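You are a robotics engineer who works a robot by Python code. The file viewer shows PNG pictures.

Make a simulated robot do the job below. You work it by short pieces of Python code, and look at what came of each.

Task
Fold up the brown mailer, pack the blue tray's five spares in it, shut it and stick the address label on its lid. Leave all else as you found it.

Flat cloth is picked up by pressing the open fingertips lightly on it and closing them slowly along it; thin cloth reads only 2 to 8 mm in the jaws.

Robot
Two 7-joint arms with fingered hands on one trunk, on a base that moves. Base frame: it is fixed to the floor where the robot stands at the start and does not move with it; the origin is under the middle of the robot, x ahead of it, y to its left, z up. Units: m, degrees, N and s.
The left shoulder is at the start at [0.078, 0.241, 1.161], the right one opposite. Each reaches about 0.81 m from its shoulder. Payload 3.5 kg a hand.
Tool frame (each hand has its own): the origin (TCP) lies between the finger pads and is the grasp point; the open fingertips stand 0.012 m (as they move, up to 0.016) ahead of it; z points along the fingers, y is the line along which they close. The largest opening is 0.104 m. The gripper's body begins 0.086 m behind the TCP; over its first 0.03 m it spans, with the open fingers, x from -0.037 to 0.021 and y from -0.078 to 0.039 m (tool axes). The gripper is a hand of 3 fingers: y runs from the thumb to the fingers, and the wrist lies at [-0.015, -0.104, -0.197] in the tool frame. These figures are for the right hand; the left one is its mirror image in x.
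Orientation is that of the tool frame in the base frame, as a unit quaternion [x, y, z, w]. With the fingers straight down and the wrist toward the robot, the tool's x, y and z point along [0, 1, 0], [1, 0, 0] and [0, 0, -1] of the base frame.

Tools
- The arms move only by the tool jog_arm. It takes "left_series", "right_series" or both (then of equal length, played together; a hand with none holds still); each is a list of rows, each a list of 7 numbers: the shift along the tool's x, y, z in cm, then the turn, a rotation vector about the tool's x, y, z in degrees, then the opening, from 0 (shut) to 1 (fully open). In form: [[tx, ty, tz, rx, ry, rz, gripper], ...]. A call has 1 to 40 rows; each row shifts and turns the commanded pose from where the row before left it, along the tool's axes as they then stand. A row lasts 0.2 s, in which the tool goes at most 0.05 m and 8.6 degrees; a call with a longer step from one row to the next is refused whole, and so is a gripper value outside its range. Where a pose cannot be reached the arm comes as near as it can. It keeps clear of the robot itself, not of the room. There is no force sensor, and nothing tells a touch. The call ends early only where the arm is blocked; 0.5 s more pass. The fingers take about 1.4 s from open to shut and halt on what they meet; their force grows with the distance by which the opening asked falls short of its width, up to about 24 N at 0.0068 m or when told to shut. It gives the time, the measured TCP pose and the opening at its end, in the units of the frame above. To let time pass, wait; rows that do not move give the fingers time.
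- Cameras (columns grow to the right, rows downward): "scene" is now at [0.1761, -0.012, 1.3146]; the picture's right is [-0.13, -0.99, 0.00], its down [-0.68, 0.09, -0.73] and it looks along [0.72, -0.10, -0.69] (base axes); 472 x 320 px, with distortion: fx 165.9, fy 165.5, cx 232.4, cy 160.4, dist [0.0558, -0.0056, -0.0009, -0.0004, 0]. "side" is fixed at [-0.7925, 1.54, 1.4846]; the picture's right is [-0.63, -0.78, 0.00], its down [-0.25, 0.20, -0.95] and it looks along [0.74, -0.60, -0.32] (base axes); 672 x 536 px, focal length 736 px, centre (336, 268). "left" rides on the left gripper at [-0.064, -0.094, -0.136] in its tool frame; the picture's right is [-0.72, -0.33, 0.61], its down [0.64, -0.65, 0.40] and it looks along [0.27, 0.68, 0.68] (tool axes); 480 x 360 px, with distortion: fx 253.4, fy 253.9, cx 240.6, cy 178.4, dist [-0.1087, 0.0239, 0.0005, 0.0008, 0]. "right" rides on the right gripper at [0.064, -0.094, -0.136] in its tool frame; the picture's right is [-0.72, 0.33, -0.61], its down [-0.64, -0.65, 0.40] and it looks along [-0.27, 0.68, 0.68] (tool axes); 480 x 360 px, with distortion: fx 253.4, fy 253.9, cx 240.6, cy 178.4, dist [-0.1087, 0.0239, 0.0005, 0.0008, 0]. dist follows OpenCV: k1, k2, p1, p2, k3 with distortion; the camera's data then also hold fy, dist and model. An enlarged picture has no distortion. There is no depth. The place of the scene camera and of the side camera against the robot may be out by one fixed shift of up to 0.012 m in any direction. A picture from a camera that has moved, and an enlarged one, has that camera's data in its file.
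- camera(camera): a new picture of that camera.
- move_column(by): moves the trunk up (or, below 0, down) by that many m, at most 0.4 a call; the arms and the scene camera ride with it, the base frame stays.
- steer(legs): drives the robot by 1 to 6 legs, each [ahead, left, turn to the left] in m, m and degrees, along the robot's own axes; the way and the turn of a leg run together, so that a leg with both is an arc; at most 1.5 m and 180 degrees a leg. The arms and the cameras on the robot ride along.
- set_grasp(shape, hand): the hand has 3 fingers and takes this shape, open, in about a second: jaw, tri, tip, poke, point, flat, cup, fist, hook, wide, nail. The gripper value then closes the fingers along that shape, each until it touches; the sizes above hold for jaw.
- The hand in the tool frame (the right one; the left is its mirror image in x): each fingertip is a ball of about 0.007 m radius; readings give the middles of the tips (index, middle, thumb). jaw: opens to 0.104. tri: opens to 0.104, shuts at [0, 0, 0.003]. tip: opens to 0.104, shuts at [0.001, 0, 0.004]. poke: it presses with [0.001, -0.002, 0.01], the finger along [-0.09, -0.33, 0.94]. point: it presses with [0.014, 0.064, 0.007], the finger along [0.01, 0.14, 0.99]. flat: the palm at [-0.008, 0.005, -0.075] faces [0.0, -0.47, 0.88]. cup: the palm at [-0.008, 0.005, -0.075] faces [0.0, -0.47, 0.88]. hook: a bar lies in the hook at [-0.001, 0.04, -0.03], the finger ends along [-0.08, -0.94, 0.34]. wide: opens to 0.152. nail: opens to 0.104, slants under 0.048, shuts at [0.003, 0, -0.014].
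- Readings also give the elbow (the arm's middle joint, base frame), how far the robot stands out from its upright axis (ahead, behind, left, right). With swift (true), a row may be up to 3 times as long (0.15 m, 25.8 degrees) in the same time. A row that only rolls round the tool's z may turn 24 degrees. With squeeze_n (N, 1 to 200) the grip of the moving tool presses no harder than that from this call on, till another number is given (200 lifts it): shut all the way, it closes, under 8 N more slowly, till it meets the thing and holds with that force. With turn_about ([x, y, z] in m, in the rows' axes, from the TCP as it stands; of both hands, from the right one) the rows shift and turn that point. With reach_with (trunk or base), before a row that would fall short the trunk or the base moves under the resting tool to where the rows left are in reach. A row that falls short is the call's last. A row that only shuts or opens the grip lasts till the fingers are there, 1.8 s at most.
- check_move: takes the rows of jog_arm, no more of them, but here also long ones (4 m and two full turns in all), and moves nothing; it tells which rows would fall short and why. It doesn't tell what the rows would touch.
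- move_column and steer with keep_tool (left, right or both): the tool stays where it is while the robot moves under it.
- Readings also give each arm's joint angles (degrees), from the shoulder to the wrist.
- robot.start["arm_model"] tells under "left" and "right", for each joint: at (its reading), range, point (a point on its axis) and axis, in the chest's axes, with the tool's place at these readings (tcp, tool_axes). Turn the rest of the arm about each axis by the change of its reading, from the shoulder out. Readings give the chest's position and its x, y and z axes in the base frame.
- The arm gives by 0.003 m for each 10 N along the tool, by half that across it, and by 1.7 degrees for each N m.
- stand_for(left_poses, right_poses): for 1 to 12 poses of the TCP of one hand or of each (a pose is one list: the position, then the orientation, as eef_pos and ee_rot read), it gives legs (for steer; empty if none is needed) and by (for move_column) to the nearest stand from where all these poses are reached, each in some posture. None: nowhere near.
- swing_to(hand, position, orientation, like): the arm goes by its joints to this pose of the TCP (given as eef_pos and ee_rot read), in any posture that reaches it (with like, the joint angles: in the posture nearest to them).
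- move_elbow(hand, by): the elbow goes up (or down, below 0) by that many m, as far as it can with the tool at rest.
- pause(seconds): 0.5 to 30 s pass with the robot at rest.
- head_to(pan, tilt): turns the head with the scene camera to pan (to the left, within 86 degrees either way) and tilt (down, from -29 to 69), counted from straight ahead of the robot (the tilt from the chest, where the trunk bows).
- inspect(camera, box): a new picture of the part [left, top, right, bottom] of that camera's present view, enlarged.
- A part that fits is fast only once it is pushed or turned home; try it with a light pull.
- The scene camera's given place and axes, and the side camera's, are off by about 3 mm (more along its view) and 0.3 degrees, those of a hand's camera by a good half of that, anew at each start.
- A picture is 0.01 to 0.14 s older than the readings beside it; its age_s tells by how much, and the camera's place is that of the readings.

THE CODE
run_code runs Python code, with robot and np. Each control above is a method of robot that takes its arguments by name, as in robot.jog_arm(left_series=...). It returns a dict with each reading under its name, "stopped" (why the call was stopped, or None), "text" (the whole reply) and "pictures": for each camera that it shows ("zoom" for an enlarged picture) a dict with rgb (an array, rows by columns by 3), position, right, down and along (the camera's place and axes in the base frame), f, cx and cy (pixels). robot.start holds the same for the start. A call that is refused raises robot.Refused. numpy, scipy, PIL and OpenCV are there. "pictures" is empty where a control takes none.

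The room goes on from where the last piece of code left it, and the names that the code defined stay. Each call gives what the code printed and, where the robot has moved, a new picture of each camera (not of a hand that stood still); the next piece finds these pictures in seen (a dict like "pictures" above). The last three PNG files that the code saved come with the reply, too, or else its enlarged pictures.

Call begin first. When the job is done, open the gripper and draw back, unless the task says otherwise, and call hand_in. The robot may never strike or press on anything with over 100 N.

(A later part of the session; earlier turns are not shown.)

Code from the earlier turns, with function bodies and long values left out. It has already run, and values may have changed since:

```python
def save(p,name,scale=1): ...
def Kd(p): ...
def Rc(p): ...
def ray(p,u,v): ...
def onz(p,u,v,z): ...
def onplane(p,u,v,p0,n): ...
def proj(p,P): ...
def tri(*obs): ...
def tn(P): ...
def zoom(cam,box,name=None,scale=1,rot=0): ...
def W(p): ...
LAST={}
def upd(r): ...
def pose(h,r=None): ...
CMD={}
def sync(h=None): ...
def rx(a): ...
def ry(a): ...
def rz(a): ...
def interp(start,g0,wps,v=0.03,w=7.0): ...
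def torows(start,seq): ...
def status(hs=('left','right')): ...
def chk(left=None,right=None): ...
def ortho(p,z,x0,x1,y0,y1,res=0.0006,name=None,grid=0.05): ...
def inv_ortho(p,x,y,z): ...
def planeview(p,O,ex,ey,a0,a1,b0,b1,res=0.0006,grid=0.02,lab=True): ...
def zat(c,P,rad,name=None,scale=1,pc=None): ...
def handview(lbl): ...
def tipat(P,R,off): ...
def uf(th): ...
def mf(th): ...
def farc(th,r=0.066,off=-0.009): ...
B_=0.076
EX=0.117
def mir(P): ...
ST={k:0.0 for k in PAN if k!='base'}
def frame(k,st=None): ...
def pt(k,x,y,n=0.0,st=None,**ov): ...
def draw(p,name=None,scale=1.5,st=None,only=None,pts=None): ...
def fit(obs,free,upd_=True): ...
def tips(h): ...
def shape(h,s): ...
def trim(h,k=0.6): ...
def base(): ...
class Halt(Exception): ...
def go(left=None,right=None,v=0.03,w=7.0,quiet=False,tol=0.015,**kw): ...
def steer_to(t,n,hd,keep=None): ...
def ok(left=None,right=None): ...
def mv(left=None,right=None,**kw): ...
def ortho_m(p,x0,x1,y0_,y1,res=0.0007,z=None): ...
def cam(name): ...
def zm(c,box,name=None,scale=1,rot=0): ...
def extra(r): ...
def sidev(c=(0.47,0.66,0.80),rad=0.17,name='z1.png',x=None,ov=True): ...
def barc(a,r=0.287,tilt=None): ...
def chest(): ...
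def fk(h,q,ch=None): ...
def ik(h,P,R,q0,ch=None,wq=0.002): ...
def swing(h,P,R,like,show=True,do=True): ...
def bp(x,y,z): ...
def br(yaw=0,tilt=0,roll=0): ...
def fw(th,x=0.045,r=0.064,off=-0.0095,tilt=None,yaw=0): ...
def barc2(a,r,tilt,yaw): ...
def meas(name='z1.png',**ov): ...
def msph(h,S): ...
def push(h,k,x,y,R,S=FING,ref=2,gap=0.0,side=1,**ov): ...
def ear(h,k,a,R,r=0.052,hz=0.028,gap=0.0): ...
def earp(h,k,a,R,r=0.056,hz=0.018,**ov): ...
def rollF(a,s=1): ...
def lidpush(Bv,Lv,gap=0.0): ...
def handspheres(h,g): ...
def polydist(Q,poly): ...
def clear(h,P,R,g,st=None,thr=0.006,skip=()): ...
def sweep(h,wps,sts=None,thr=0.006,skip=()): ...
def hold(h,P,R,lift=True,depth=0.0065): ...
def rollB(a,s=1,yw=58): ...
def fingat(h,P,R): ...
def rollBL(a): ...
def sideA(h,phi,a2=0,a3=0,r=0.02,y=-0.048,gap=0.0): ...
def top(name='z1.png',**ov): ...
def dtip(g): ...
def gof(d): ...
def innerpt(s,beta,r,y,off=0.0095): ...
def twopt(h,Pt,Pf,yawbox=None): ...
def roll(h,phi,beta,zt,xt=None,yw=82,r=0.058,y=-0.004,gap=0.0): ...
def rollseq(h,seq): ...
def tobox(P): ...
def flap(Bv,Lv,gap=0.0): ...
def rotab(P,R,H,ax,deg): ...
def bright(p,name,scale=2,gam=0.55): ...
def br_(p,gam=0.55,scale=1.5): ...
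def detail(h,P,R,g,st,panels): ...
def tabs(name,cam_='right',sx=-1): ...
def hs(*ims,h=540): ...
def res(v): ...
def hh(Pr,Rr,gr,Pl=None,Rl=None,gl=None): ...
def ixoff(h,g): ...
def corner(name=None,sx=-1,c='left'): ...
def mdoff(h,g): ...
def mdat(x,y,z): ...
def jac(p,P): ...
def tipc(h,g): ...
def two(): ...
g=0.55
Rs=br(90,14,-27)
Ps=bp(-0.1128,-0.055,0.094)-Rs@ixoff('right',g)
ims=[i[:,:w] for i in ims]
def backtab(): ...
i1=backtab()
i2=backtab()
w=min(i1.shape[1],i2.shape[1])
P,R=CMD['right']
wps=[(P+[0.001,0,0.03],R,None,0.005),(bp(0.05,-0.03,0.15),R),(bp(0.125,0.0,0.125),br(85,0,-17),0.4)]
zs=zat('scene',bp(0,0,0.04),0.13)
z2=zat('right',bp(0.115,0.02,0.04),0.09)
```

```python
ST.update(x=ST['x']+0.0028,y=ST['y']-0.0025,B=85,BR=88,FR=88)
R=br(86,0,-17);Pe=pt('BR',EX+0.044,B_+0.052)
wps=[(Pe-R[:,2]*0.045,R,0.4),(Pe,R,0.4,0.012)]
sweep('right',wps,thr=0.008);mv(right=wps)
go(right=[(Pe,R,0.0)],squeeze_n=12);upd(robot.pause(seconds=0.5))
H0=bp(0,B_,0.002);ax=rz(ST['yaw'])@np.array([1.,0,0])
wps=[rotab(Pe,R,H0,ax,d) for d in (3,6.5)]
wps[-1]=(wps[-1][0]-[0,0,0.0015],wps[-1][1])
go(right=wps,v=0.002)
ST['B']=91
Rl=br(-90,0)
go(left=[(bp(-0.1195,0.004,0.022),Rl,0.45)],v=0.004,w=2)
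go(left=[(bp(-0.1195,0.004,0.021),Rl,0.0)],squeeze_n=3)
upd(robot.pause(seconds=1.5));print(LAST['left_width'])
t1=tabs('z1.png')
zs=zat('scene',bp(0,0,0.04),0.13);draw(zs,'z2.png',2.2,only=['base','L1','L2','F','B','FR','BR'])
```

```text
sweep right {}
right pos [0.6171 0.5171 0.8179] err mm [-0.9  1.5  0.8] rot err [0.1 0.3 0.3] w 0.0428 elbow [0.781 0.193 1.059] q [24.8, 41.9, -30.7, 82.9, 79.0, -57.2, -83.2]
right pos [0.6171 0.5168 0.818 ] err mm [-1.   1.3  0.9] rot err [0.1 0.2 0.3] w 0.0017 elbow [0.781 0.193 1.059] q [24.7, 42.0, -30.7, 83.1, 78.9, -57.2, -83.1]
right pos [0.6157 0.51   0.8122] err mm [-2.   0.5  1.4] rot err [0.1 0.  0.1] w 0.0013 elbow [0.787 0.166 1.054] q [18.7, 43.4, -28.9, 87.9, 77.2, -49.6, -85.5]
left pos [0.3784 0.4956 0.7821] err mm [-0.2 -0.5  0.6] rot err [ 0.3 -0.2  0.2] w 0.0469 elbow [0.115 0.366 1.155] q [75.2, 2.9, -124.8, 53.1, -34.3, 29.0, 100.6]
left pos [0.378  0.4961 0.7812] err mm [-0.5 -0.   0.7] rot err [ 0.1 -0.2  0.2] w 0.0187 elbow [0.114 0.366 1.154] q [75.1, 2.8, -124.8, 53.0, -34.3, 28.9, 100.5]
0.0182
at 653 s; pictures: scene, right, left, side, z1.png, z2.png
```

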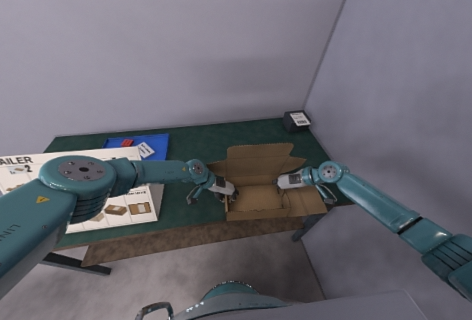

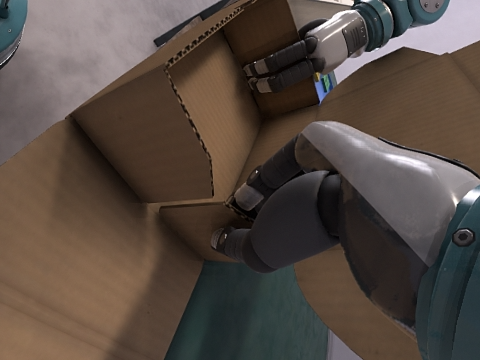

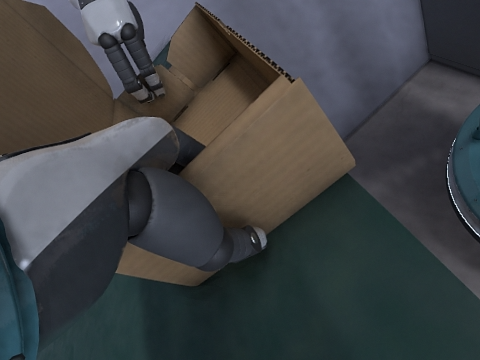

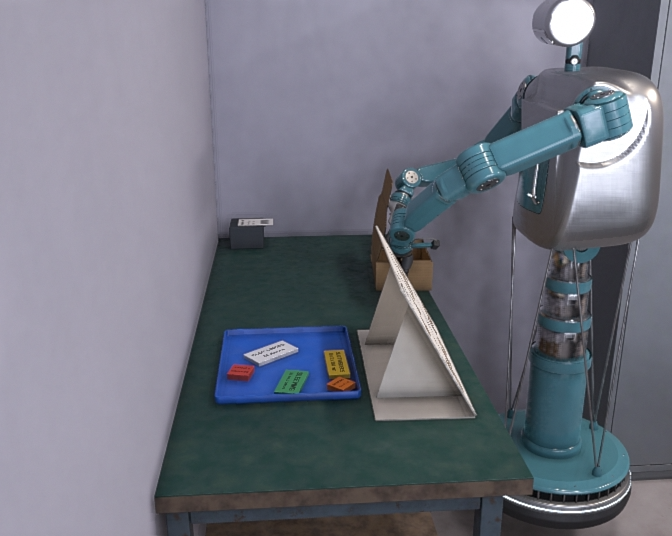

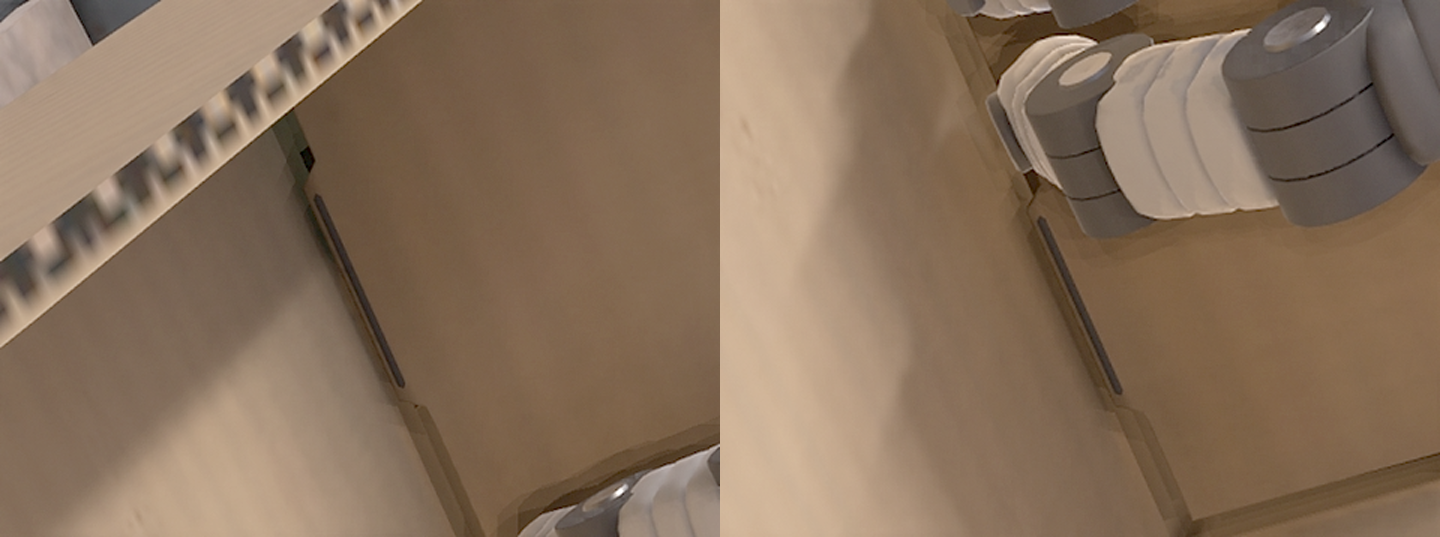

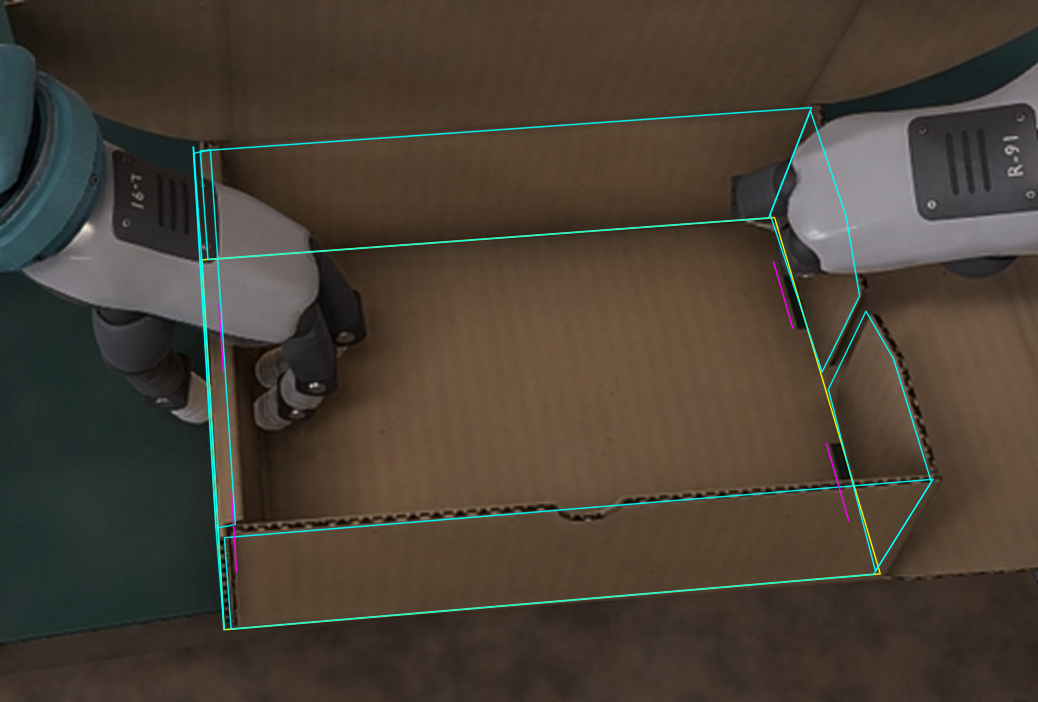

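```python
ims=[]
for f in (6,10):
    P,R=CMD['left'];go(left=[(P,R,0.0)],squeeze_n=f,quiet=True);upd(robot.pause(seconds=1.0));print(f,LAST['left_width'])
    a,b=tabs('z3.png');ims.append(hs(br_(a),br_(b),h=450))
w=min(i.shape[1] for i in ims);save(np.vstack([i[:,:w] for i in ims]),'z1.png')
corner('z3.png')
```

```text
6 0.0167
10 0.0136
at 656 s; pictures: scene, left, side, z1.png, z3.png
```

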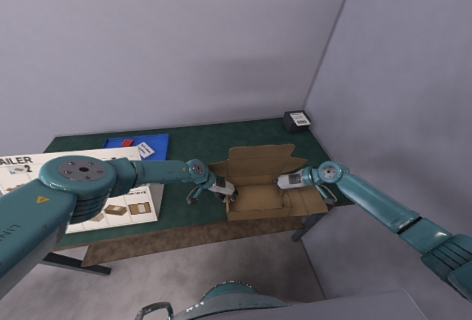

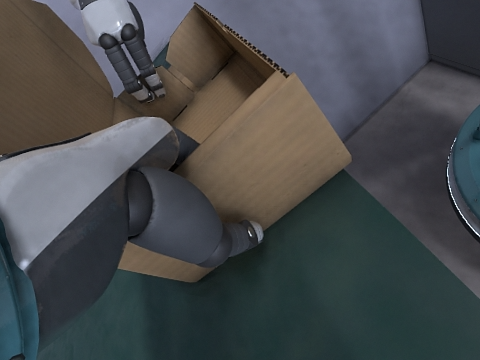

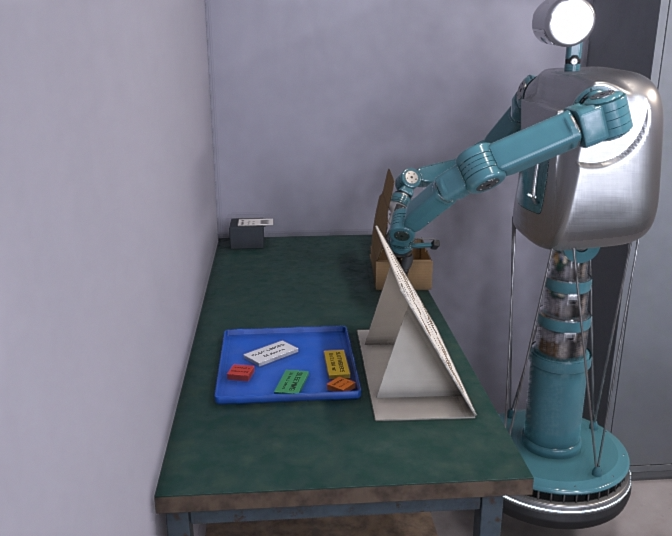

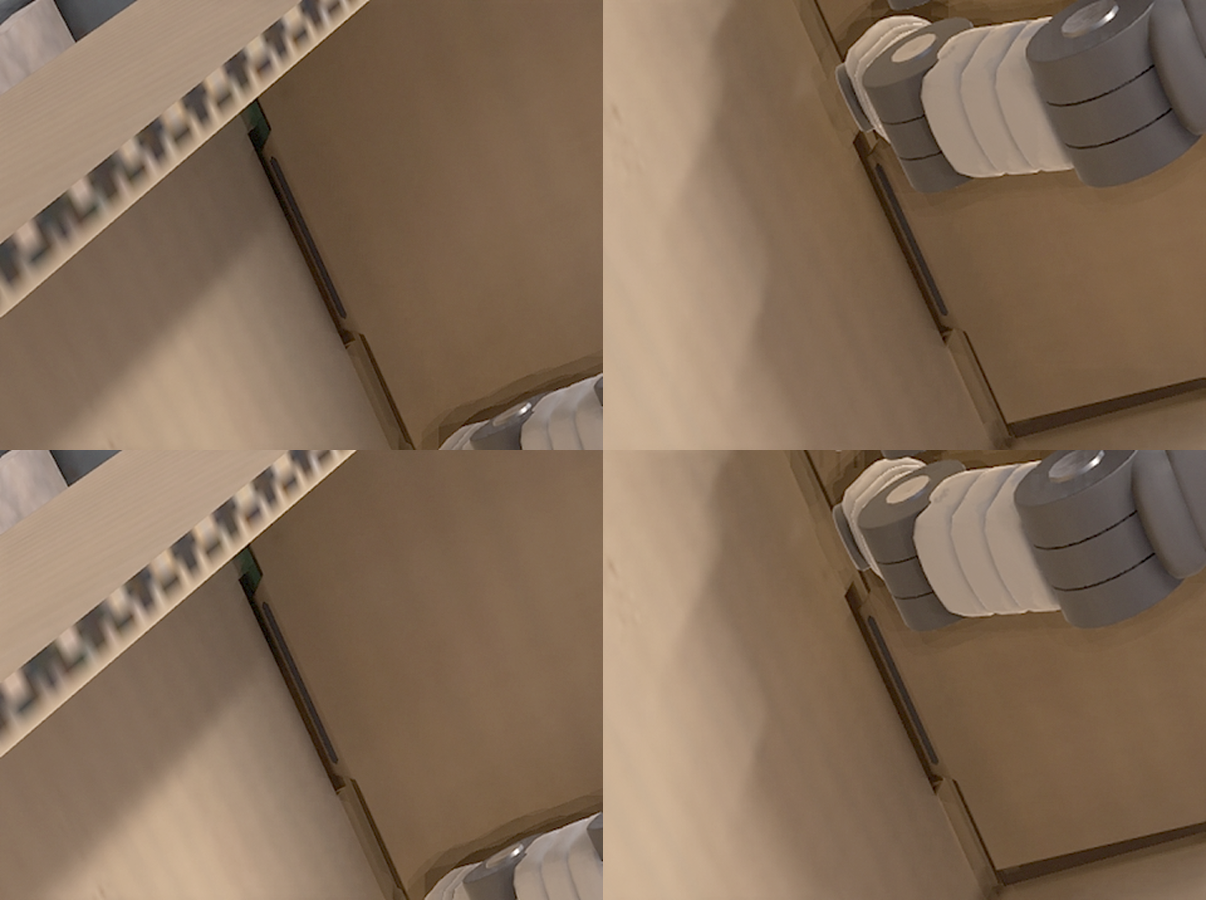

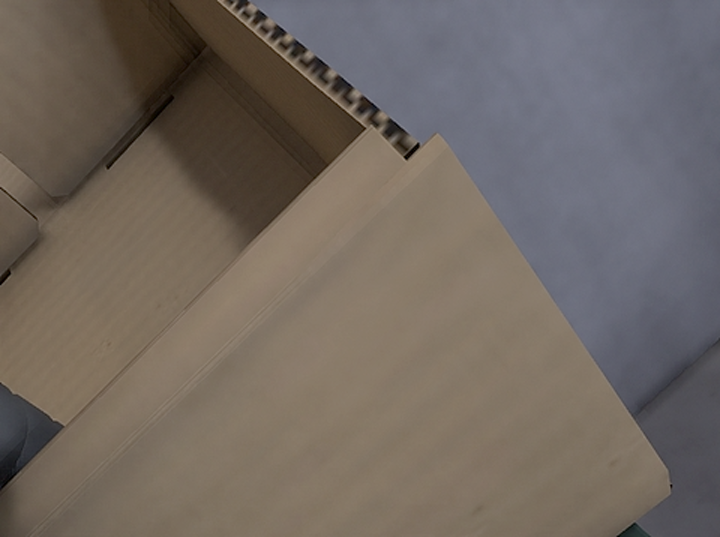

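```python
P,R=CMD['left'];go(left=[(P+[0,0,-0.002],br(-90,4))],v=0.001,w=2,squeeze_n=5)
P,R=CMD['right'];go(right=[(P+[0,0,0.002],R),(None,None,0.35)],v=0.003,squeeze_n=200,quiet=True);upd(robot.pause(seconds=0.5))
P,R=CMD['right']
zs=zat('scene',bp(-0.11,-0.05,0.08),0.035);draw(zs,'z1.png',2,only=['L1','L2','F'],st=dict(ST,L2=76,L3=104))
g=0.55;Rs=br(90,14,-27);Ps=bp(-0.1105,-0.055,0.094)-Rs@ixoff('right',g)
wps=[(P-R[:,2]*0.06,R,0.35),(bp(0.05,-0.04,0.15),Rs,g),(Ps+[0.03,0,0.022],Rs,g),(Ps+[0,0,0.006],Rs,g,0.01)]
sweep('right',wps,thr=0.008);mv(right=wps);trim('right',0.7)
zs=zat('scene',bp(-0.11,-0.05,0.08),0.035);draw(zs,'z2.png',2,only=['L1','L2','F'],pts=[tipc('right',g)],st=dict(ST,L2=76,L3=104))
zs=zat('scene',bp(0,0,0.04),0.13);draw(zs,'z3.png',2.2,only=['base','L1','L2','F','B','FR','BR'])
print(proj(zs,tipc('right',g)))
```

```text
left pos [0.3804 0.4959 0.7788] err mm [ 1.8 -0.2  0.3] rot err [-0.1  0.2  0.1] w 0.0135 elbow [0.106 0.363 1.145] q [72.2, 4.7, -120.2, 51.5, -33.0, 30.7, 95.0]
sweep right {'L2': (5.7, 'ix0', 30), 'L3': (5.7, 'ix0', 30)}
right pos [0.419  0.4403 0.8563] err mm [-0.7  1.6  0. ] rot err [-0.1 -0.2  0. ] w 0.0553 elbow [0.732 0.136 1.007] q [9.3, 31.2, -34.7, 111.2, 54.0, -43.5, -62.9]
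[[106.8177 203.3245]]
at 662 s; pictures: scene, right, left, side, z1.png, z2.png, z3.png
```

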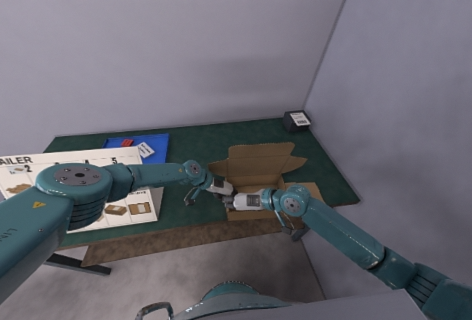

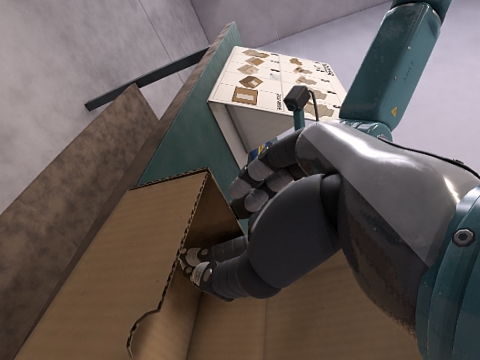

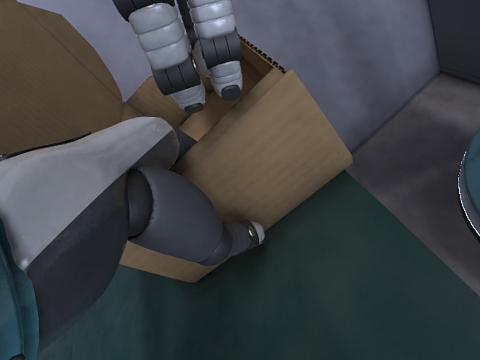

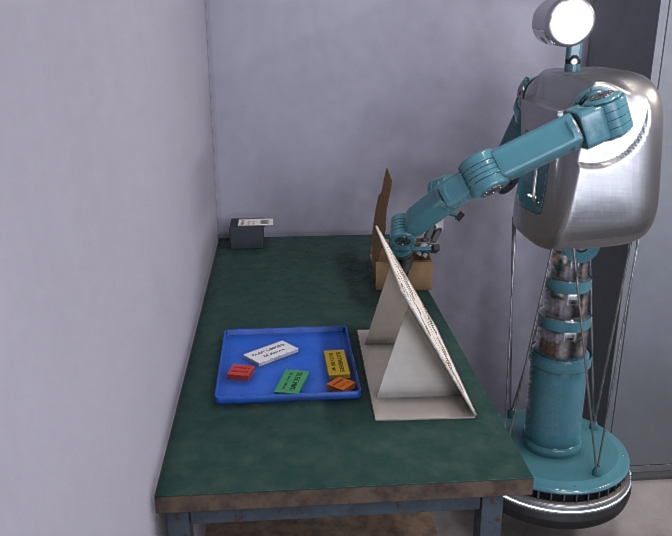

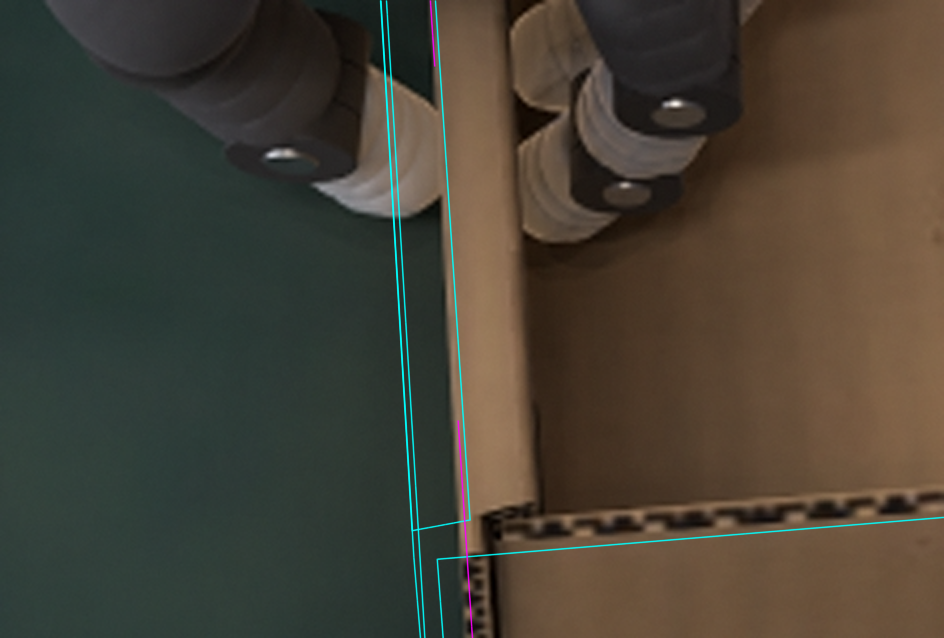

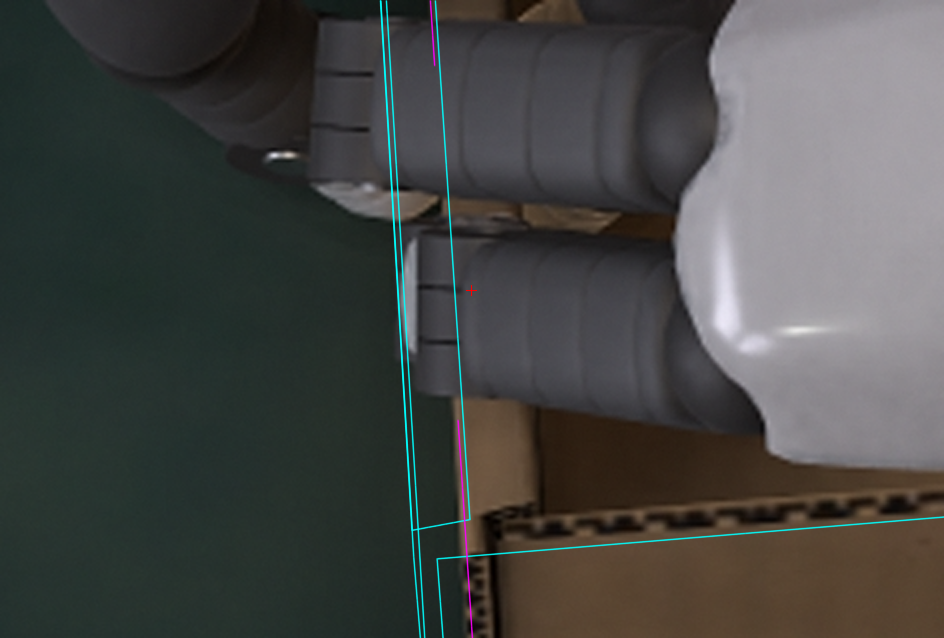

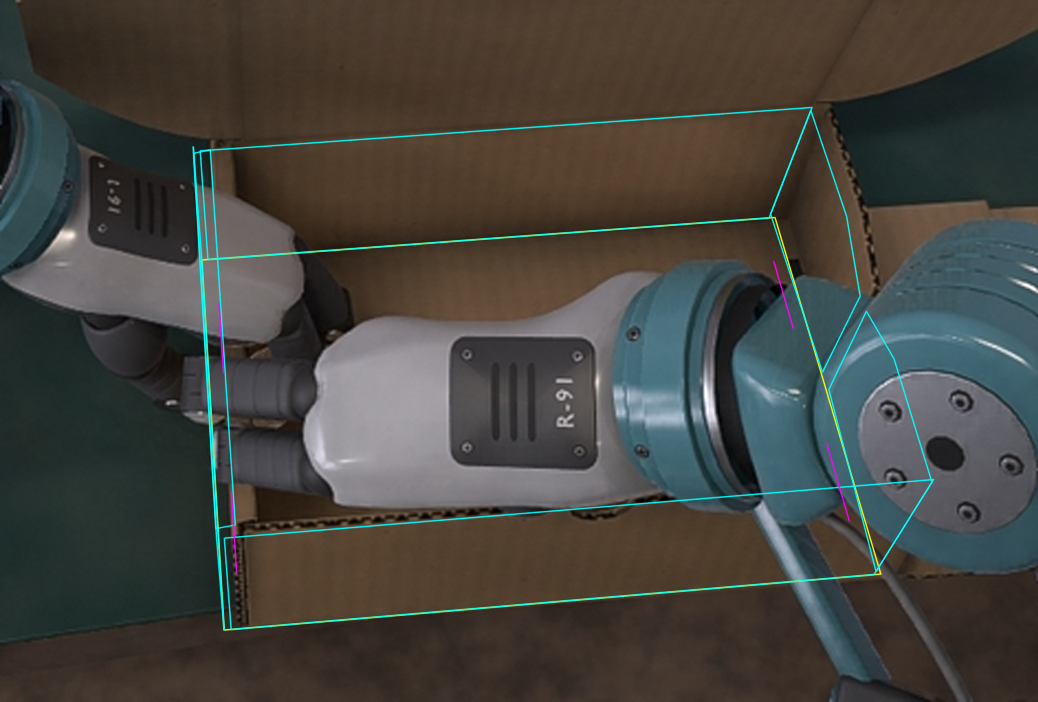

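```python
ST.update(x=ST['x']+0.0057,y=ST['y']+0.0012,L2=76,L3=104,F=91)
Ps=bp(-0.1126,-0.053,0.094)-Rs@ixoff('right',g)
go(right=[(Ps+[0,0,0.005],Rs)],v=0.003,w=3,quiet=True);trim('right',0.5)
go(right=[(Ps+[0,0,0.001],Rs)],v=0.002)
ims=[two()]
for dz in (0.004,0.004,0.004):
    P,R=CMD['right'];go(right=[(P+[0.0008,0,-dz],R)],v=0.0015);ims.append(two())
    if pose('right')[0][2]-CMD['right'][0][2]>0.010: break
w=min(i.shape[1] for i in ims);ims=[i[:,:w] for i in ims]
save(np.vstack(ims[:2]),'z1.png');save(np.vstack(ims[2:]),'z2.png')
print(LAST['left_width']);status(['left'])
```

```text
right pos [0.4225 0.4429 0.8506] err mm [-1.   0.8 -0.7] rot err [0.  0.4 0. ] w 0.0553 elbow [0.733 0.134 1.009] q [9.4, 31.7, -35.0, 109.6, 56.4, -41.9, -65.1]
right pos [0.4234 0.4411 0.8503] err mm [-0.9 -1.   3. ] rot err [ 0.3  0.8 -0. ] w 0.0579 elbow [0.731 0.133 1.01 ] q [9.1, 32.0, -35.0, 109.5, 57.0, -41.2, -65.7]
right pos [0.4239 0.4405 0.8487] err mm [-1.2 -1.5  5.4] rot err [0.4 1.1 0.1] w 0.0575 elbow [0.733 0.133 1.011] q [9.1, 32.2, -35.2, 109.0, 58.2, -40.3, -66.7]
right pos [0.4229 0.4419 0.8485] err mm [-3.  -0.1  9.2] rot err [0.6 1.9 0.2] w 0.0575 elbow [0.736 0.131 1.012] q [9.1, 32.4, -35.3, 108.5, 59.6, -39.5, -67.8]
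0.0118
left pos [0.3804 0.4954 0.7785] err mm [ 1.8 -0.7  0. ] rot err [-0.1  0.2  0.1] w 0.0118 elbow [0.107 0.363 1.143] q [72.1, 4.7, -120.3, 51.5, -33.0, 30.7, 95.1]
at 667 s; pictures: scene, right, side, z1.png, z2.png
```

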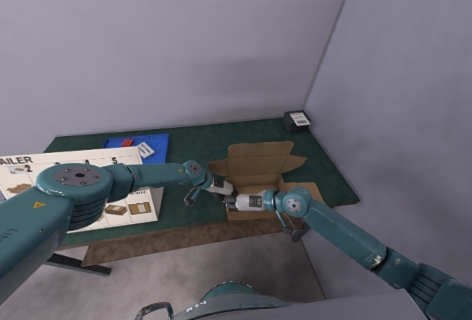

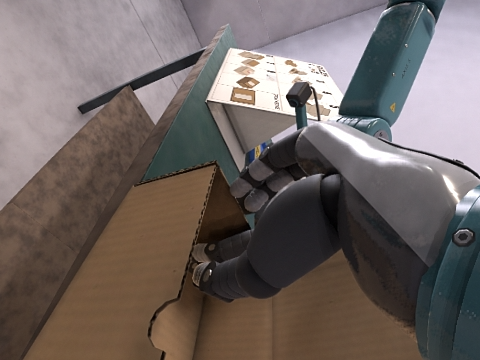

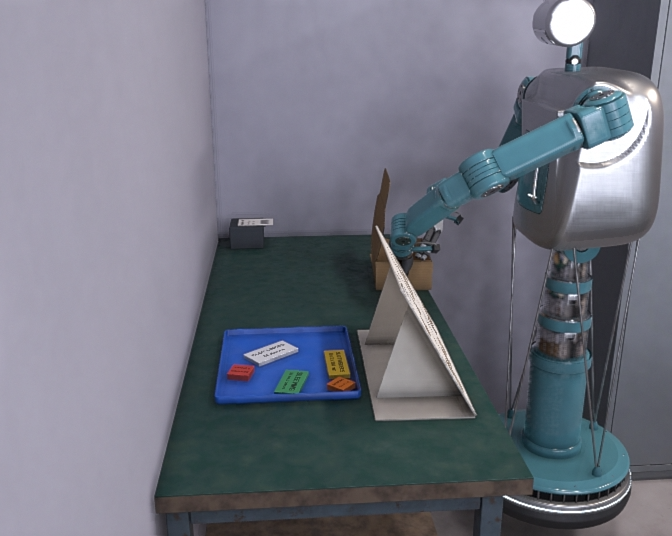

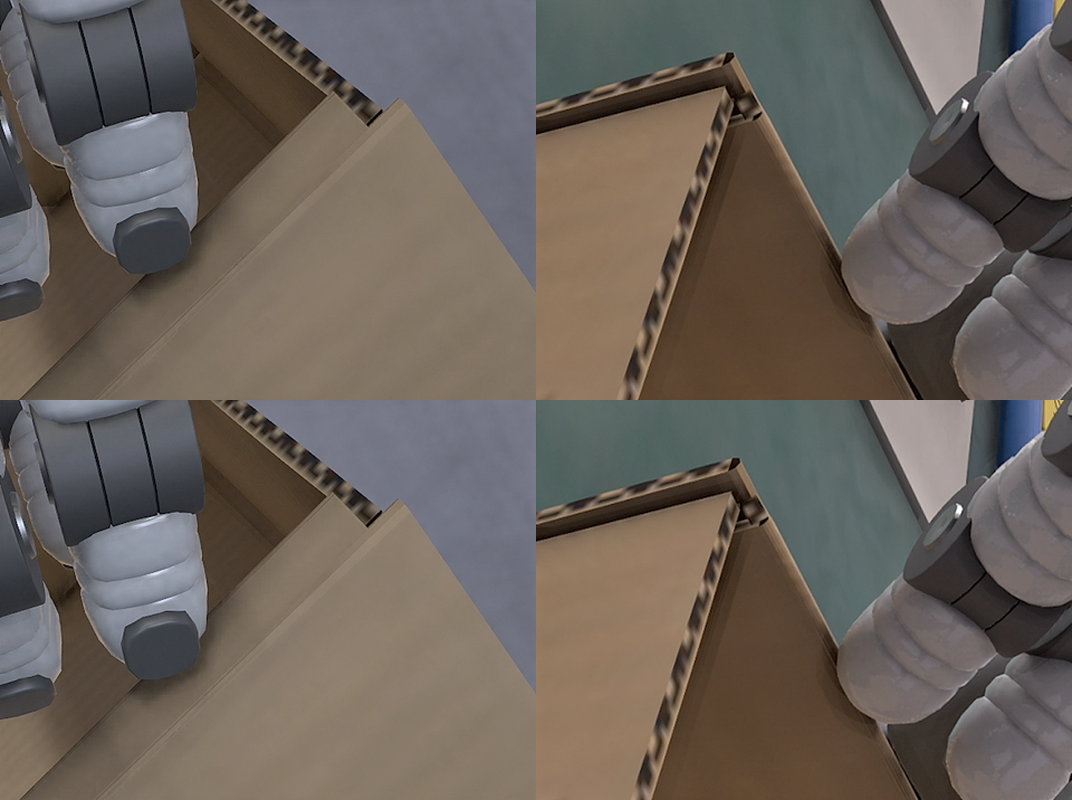

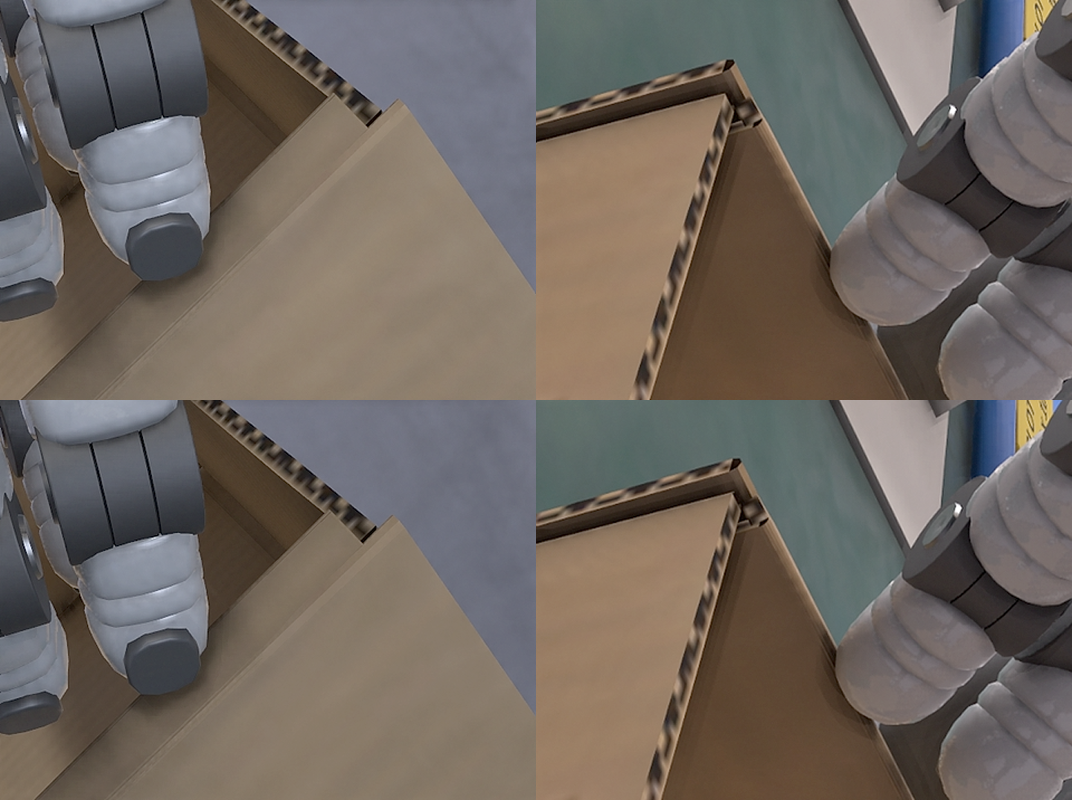

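```python
def sv():
    b=zat('scene',bp(-0.11,-0.05,0.04),0.04);return br_(b,0.7)
i0=sv()
P,R=CMD['left'];go(left=[(P+[0.006,0,0.001],R,0.6)],squeeze_n=5);upd(robot.pause(seconds=1.0))
i1=sv();j1=two()
P,R=CMD['right'];go(right=[(P+[0,0,0.022],R)],v=0.003)
i2=sv();j2=two()
save(hs(i0,i1,i2,h=380),'z1.png');w=min(j1.shape[1],j2.shape[1]);save(np.vstack([j1[:,:w],j2[:,:w]]),'z2.png')
```

```text
left pos [0.3836 0.4956 0.7808] err mm [-1.  -0.5  1.3] rot err [-0.1  0.2  0.3] w 0.0146 elbow [0.109 0.362 1.14 ] q [72.4, 4.1, -120.5, 51.3, -33.1, 30.5, 95.7]
right pos [0.4248 0.4413 0.8622] err mm [-1.1 -0.8  0.9] rot err [0.1 0.2 0.2] w 0.0565 elbow [0.738 0.135 1.012] q [9.7, 32.7, -34.4, 111.9, 55.8, -43.3, -63.0]
at 670 s; pictures: scene, right, left, side, z1.png, z2.png
```

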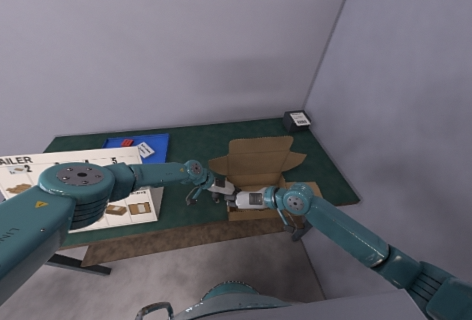

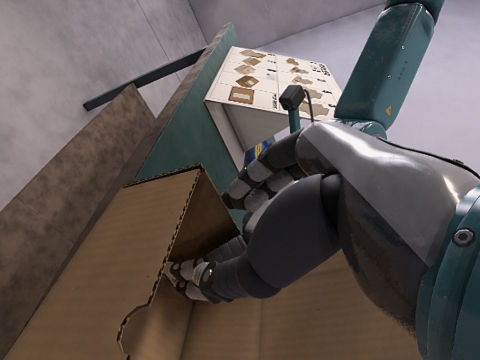

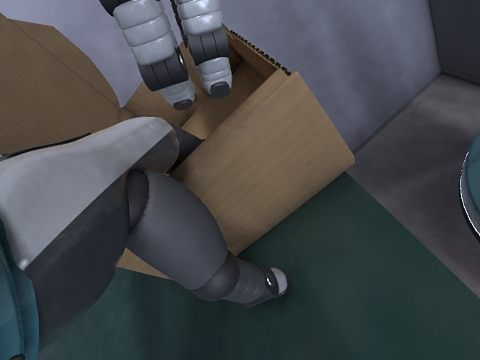

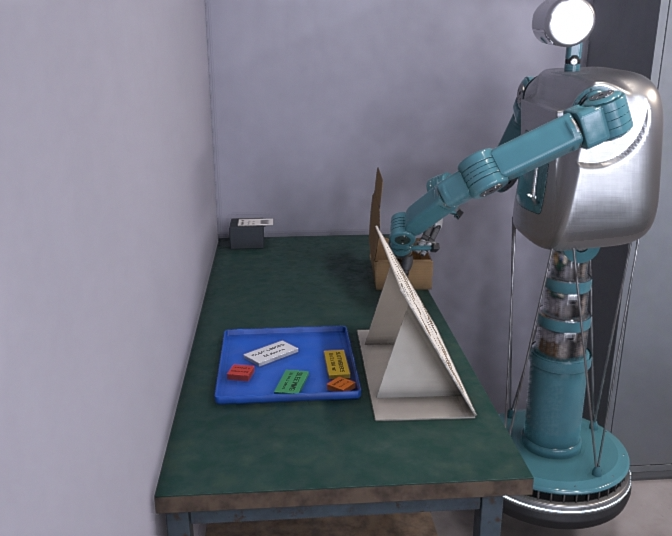

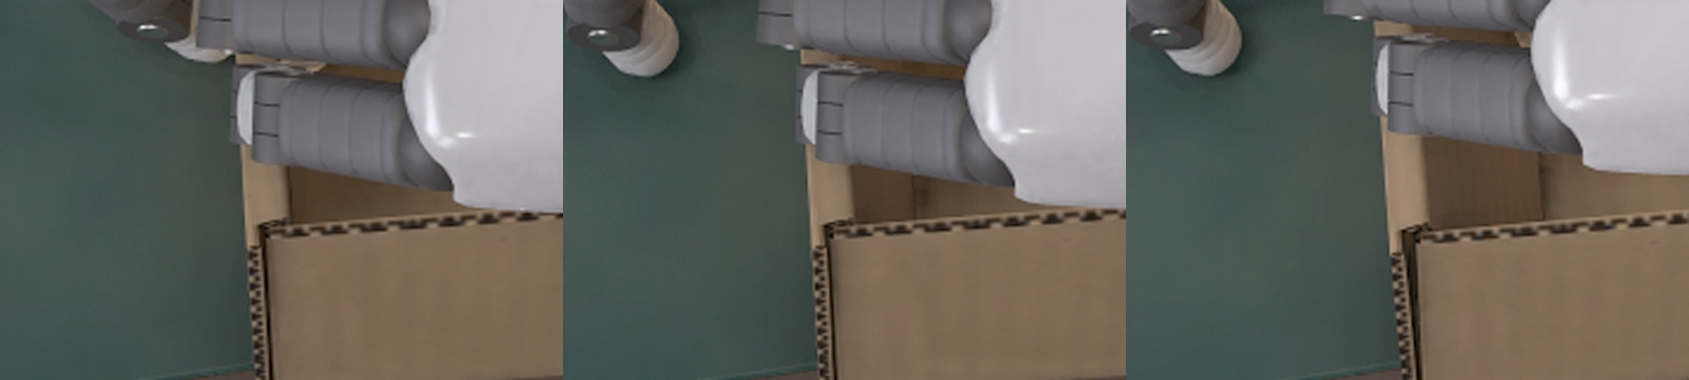

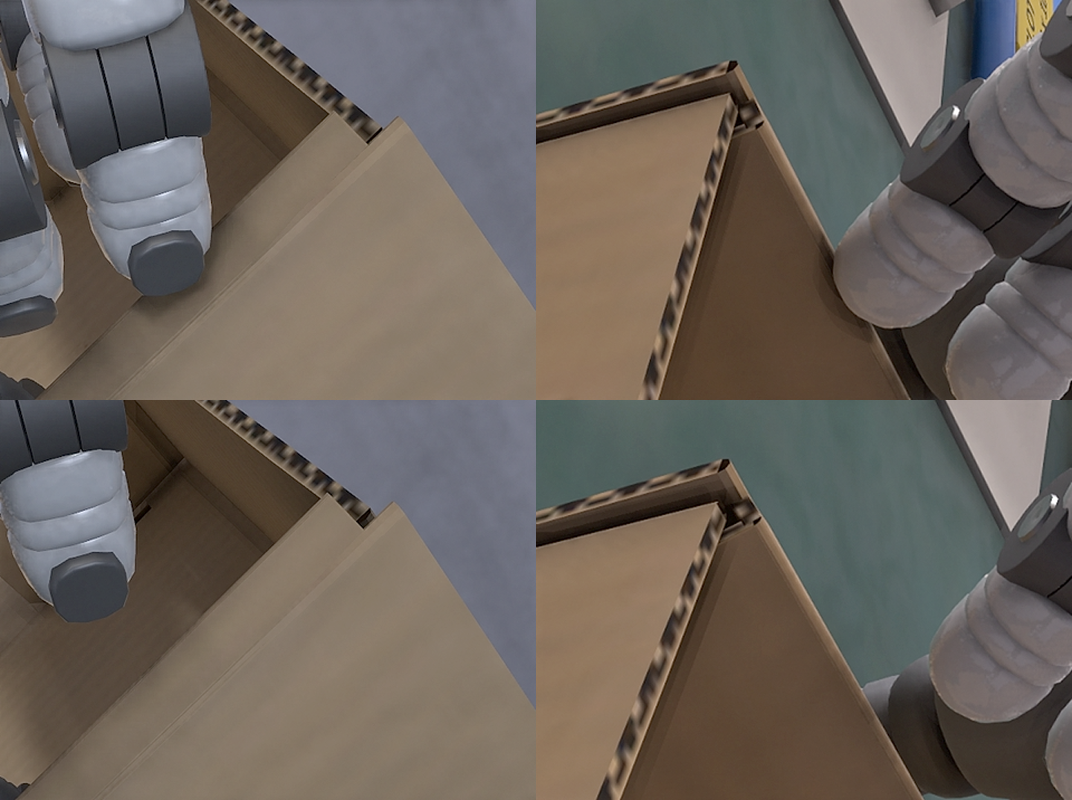

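```python
def endview(name,rad=0.012):
    P0=bp(-0.116,-0.074,0.084);z=zat('right',P0,rad);save(br_(z,0.65,2),name);J=jac(z,P0)*2;print(np.round(J,2),tobox(z['position']));return z,J
def pose_cam(h,C,R): 
    off=np.array([0.064 if h=='right' else -0.064,-0.094,-0.136]);return np.array(C)-R@off
def inview(h,P,R,Q):
    s=1 if h=='right' else -1
    d=R.T@(np.array(Q)-P)-np.array([0.064*s,-0.094,-0.136])
    r=np.array([-0.72,0.33*s,-0.61*s]);dn=np.array([-0.64*s,-0.65,0.40]);al=np.array([-0.27*s,0.68,0.68])
    x,y=d@r/(d@al),d@dn/(d@al);k=1-0.1087*(x*x+y*y)+0.0239*(x*x+y*y)**2
    return np.round([240.6+253.4*x*k,178.4+253.9*y*k,d@al*1000])
Q=bp(-0.116,-0.074,0.084)
for yw,tl,rl,C in [(60,14,-27,(-0.05,-0.22,0.15)),(50,10,-30,(-0.06,-0.24,0.14)),(70,10,-30,(-0.04,-0.22,0.14)),(80,10,-25,(-0.03,-0.22,0.15))]:
    R=br(yw,tl,rl);P=pose_cam('right',bp(*C),R);q,e=ik('right',P,R,LAST['right_joint angles'])
    print(np.round(tobox(P),3),inview('right',P,R,Q),hh(P,R,0.1),{k:(float(v[0]),v[1]) for k,v in clear('right',P,R,0.1,thr=0.015).items()},np.round(q),round(e,3))
z,J=endview('z1.png')
```

```text
[-0.089 -0.06   0.083] [222. 186. 173.] (14.0, 'md1', 'palm') {'F': (-4.7, 'th0'), 'FL': (4.9, 'ix0'), 'L1': (4.6, 'ix0'), 'L2': (-1.2, 'ix0'), 'L3': (-1.2, 'ix0')} [-12.   2. -21. 116.   9. -44. -48.] 0.002
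[-0.063 -0.076  0.072] [244. 153. 183.] (28.0, 'md2', 'palm') {'F': (-8.4, 'ix1'), 'L2': (12.8, 'ix1'), 'L3': (12.8, 'ix1')} [-21. -10. -16. 118.  -5. -41. -50.] 0.002
[-0.099 -0.067  0.072] [246. 200. 173.] (27.9, 'md2', 'palm') {'F': (-9.5, 'th0'), 'FL': (-8.7, 'ix0'), 'L1': (-8.2, 'ix0'), 'L2': (-8.0, 'md0'), 'L3': (-9.1, 'md0')} [ -8.   9. -26. 114.  13. -45. -50.] 0.002
[-0.118 -0.087  0.072] [256. 237. 177.] (50.8, 'md2', 'palm') {'F': (-0.5, 'md0'), 'FL': (-0.5, 'md0'), 'L1': (-3.0, 'md0'), 'L2': (2.0, 'md0'), 'L3': (3.4, 'md0')} [ -1.  17. -33. 114.  26. -49. -50.] 0.001
[[-6.4  12.99 26.11]
 [17.55 22.7  -6.97]] [ 0.0391 -0.1673  0.1685]
at 670 s; pictures: z1.png
```

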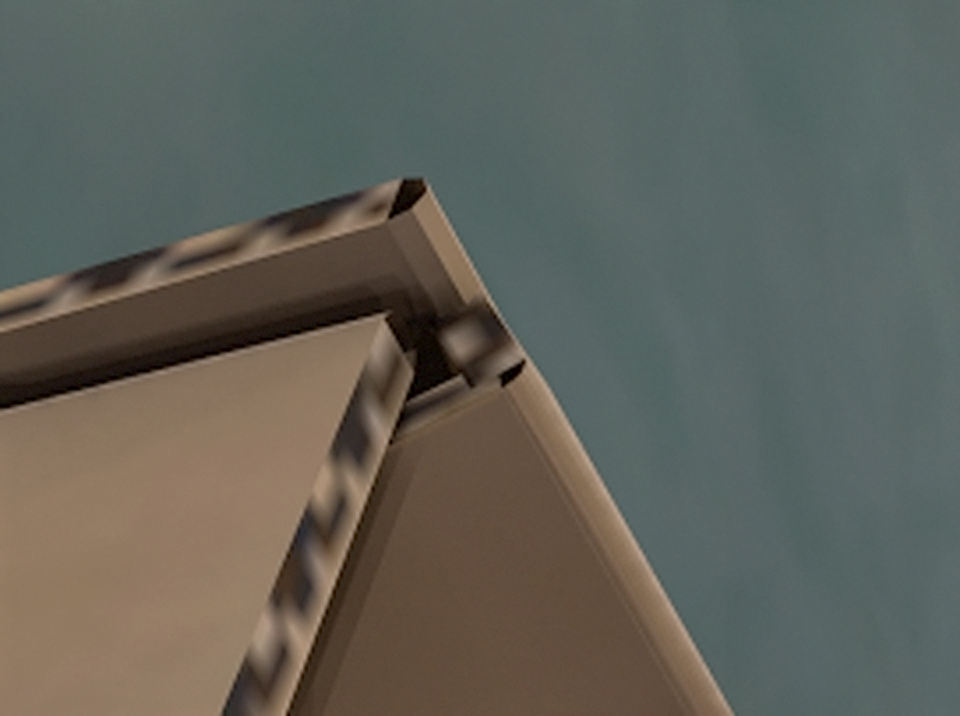

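```python
P,R=CMD['left'];Pl=bp(-0.1225,0.004,0.020)
go(left=[(Pl,R,0.5)],v=0.003,quiet=True)
go(left=[(Pl,R,0.0)],squeeze_n=8,quiet=True);upd(robot.pause(seconds=1.5));print(LAST['left_width'])
go(left=[(Pl-[0,0,0.002],R,0.0)],squeeze_n=4,quiet=True)
z,J=endview('z1.png')
zs=zat('scene',bp(-0.11,-0.05,0.08),0.035);draw(zs,'z2.png',2,only=['L1','L2','F'],pts=[tipc('right',g)])
zs=zat('scene',bp(0,0,0.04),0.13);draw(zs,'z3.png',2.2,only=['base','L1','L2','F','B','FR','BR'])
```

```text
0.0166
[[-6.38 12.97 26.1 ]
 [17.53 22.7  -6.97]] [ 0.0393 -0.1673  0.1684]
at 677 s; pictures: scene, left, side, z1.png, z2.png, z3.png
```

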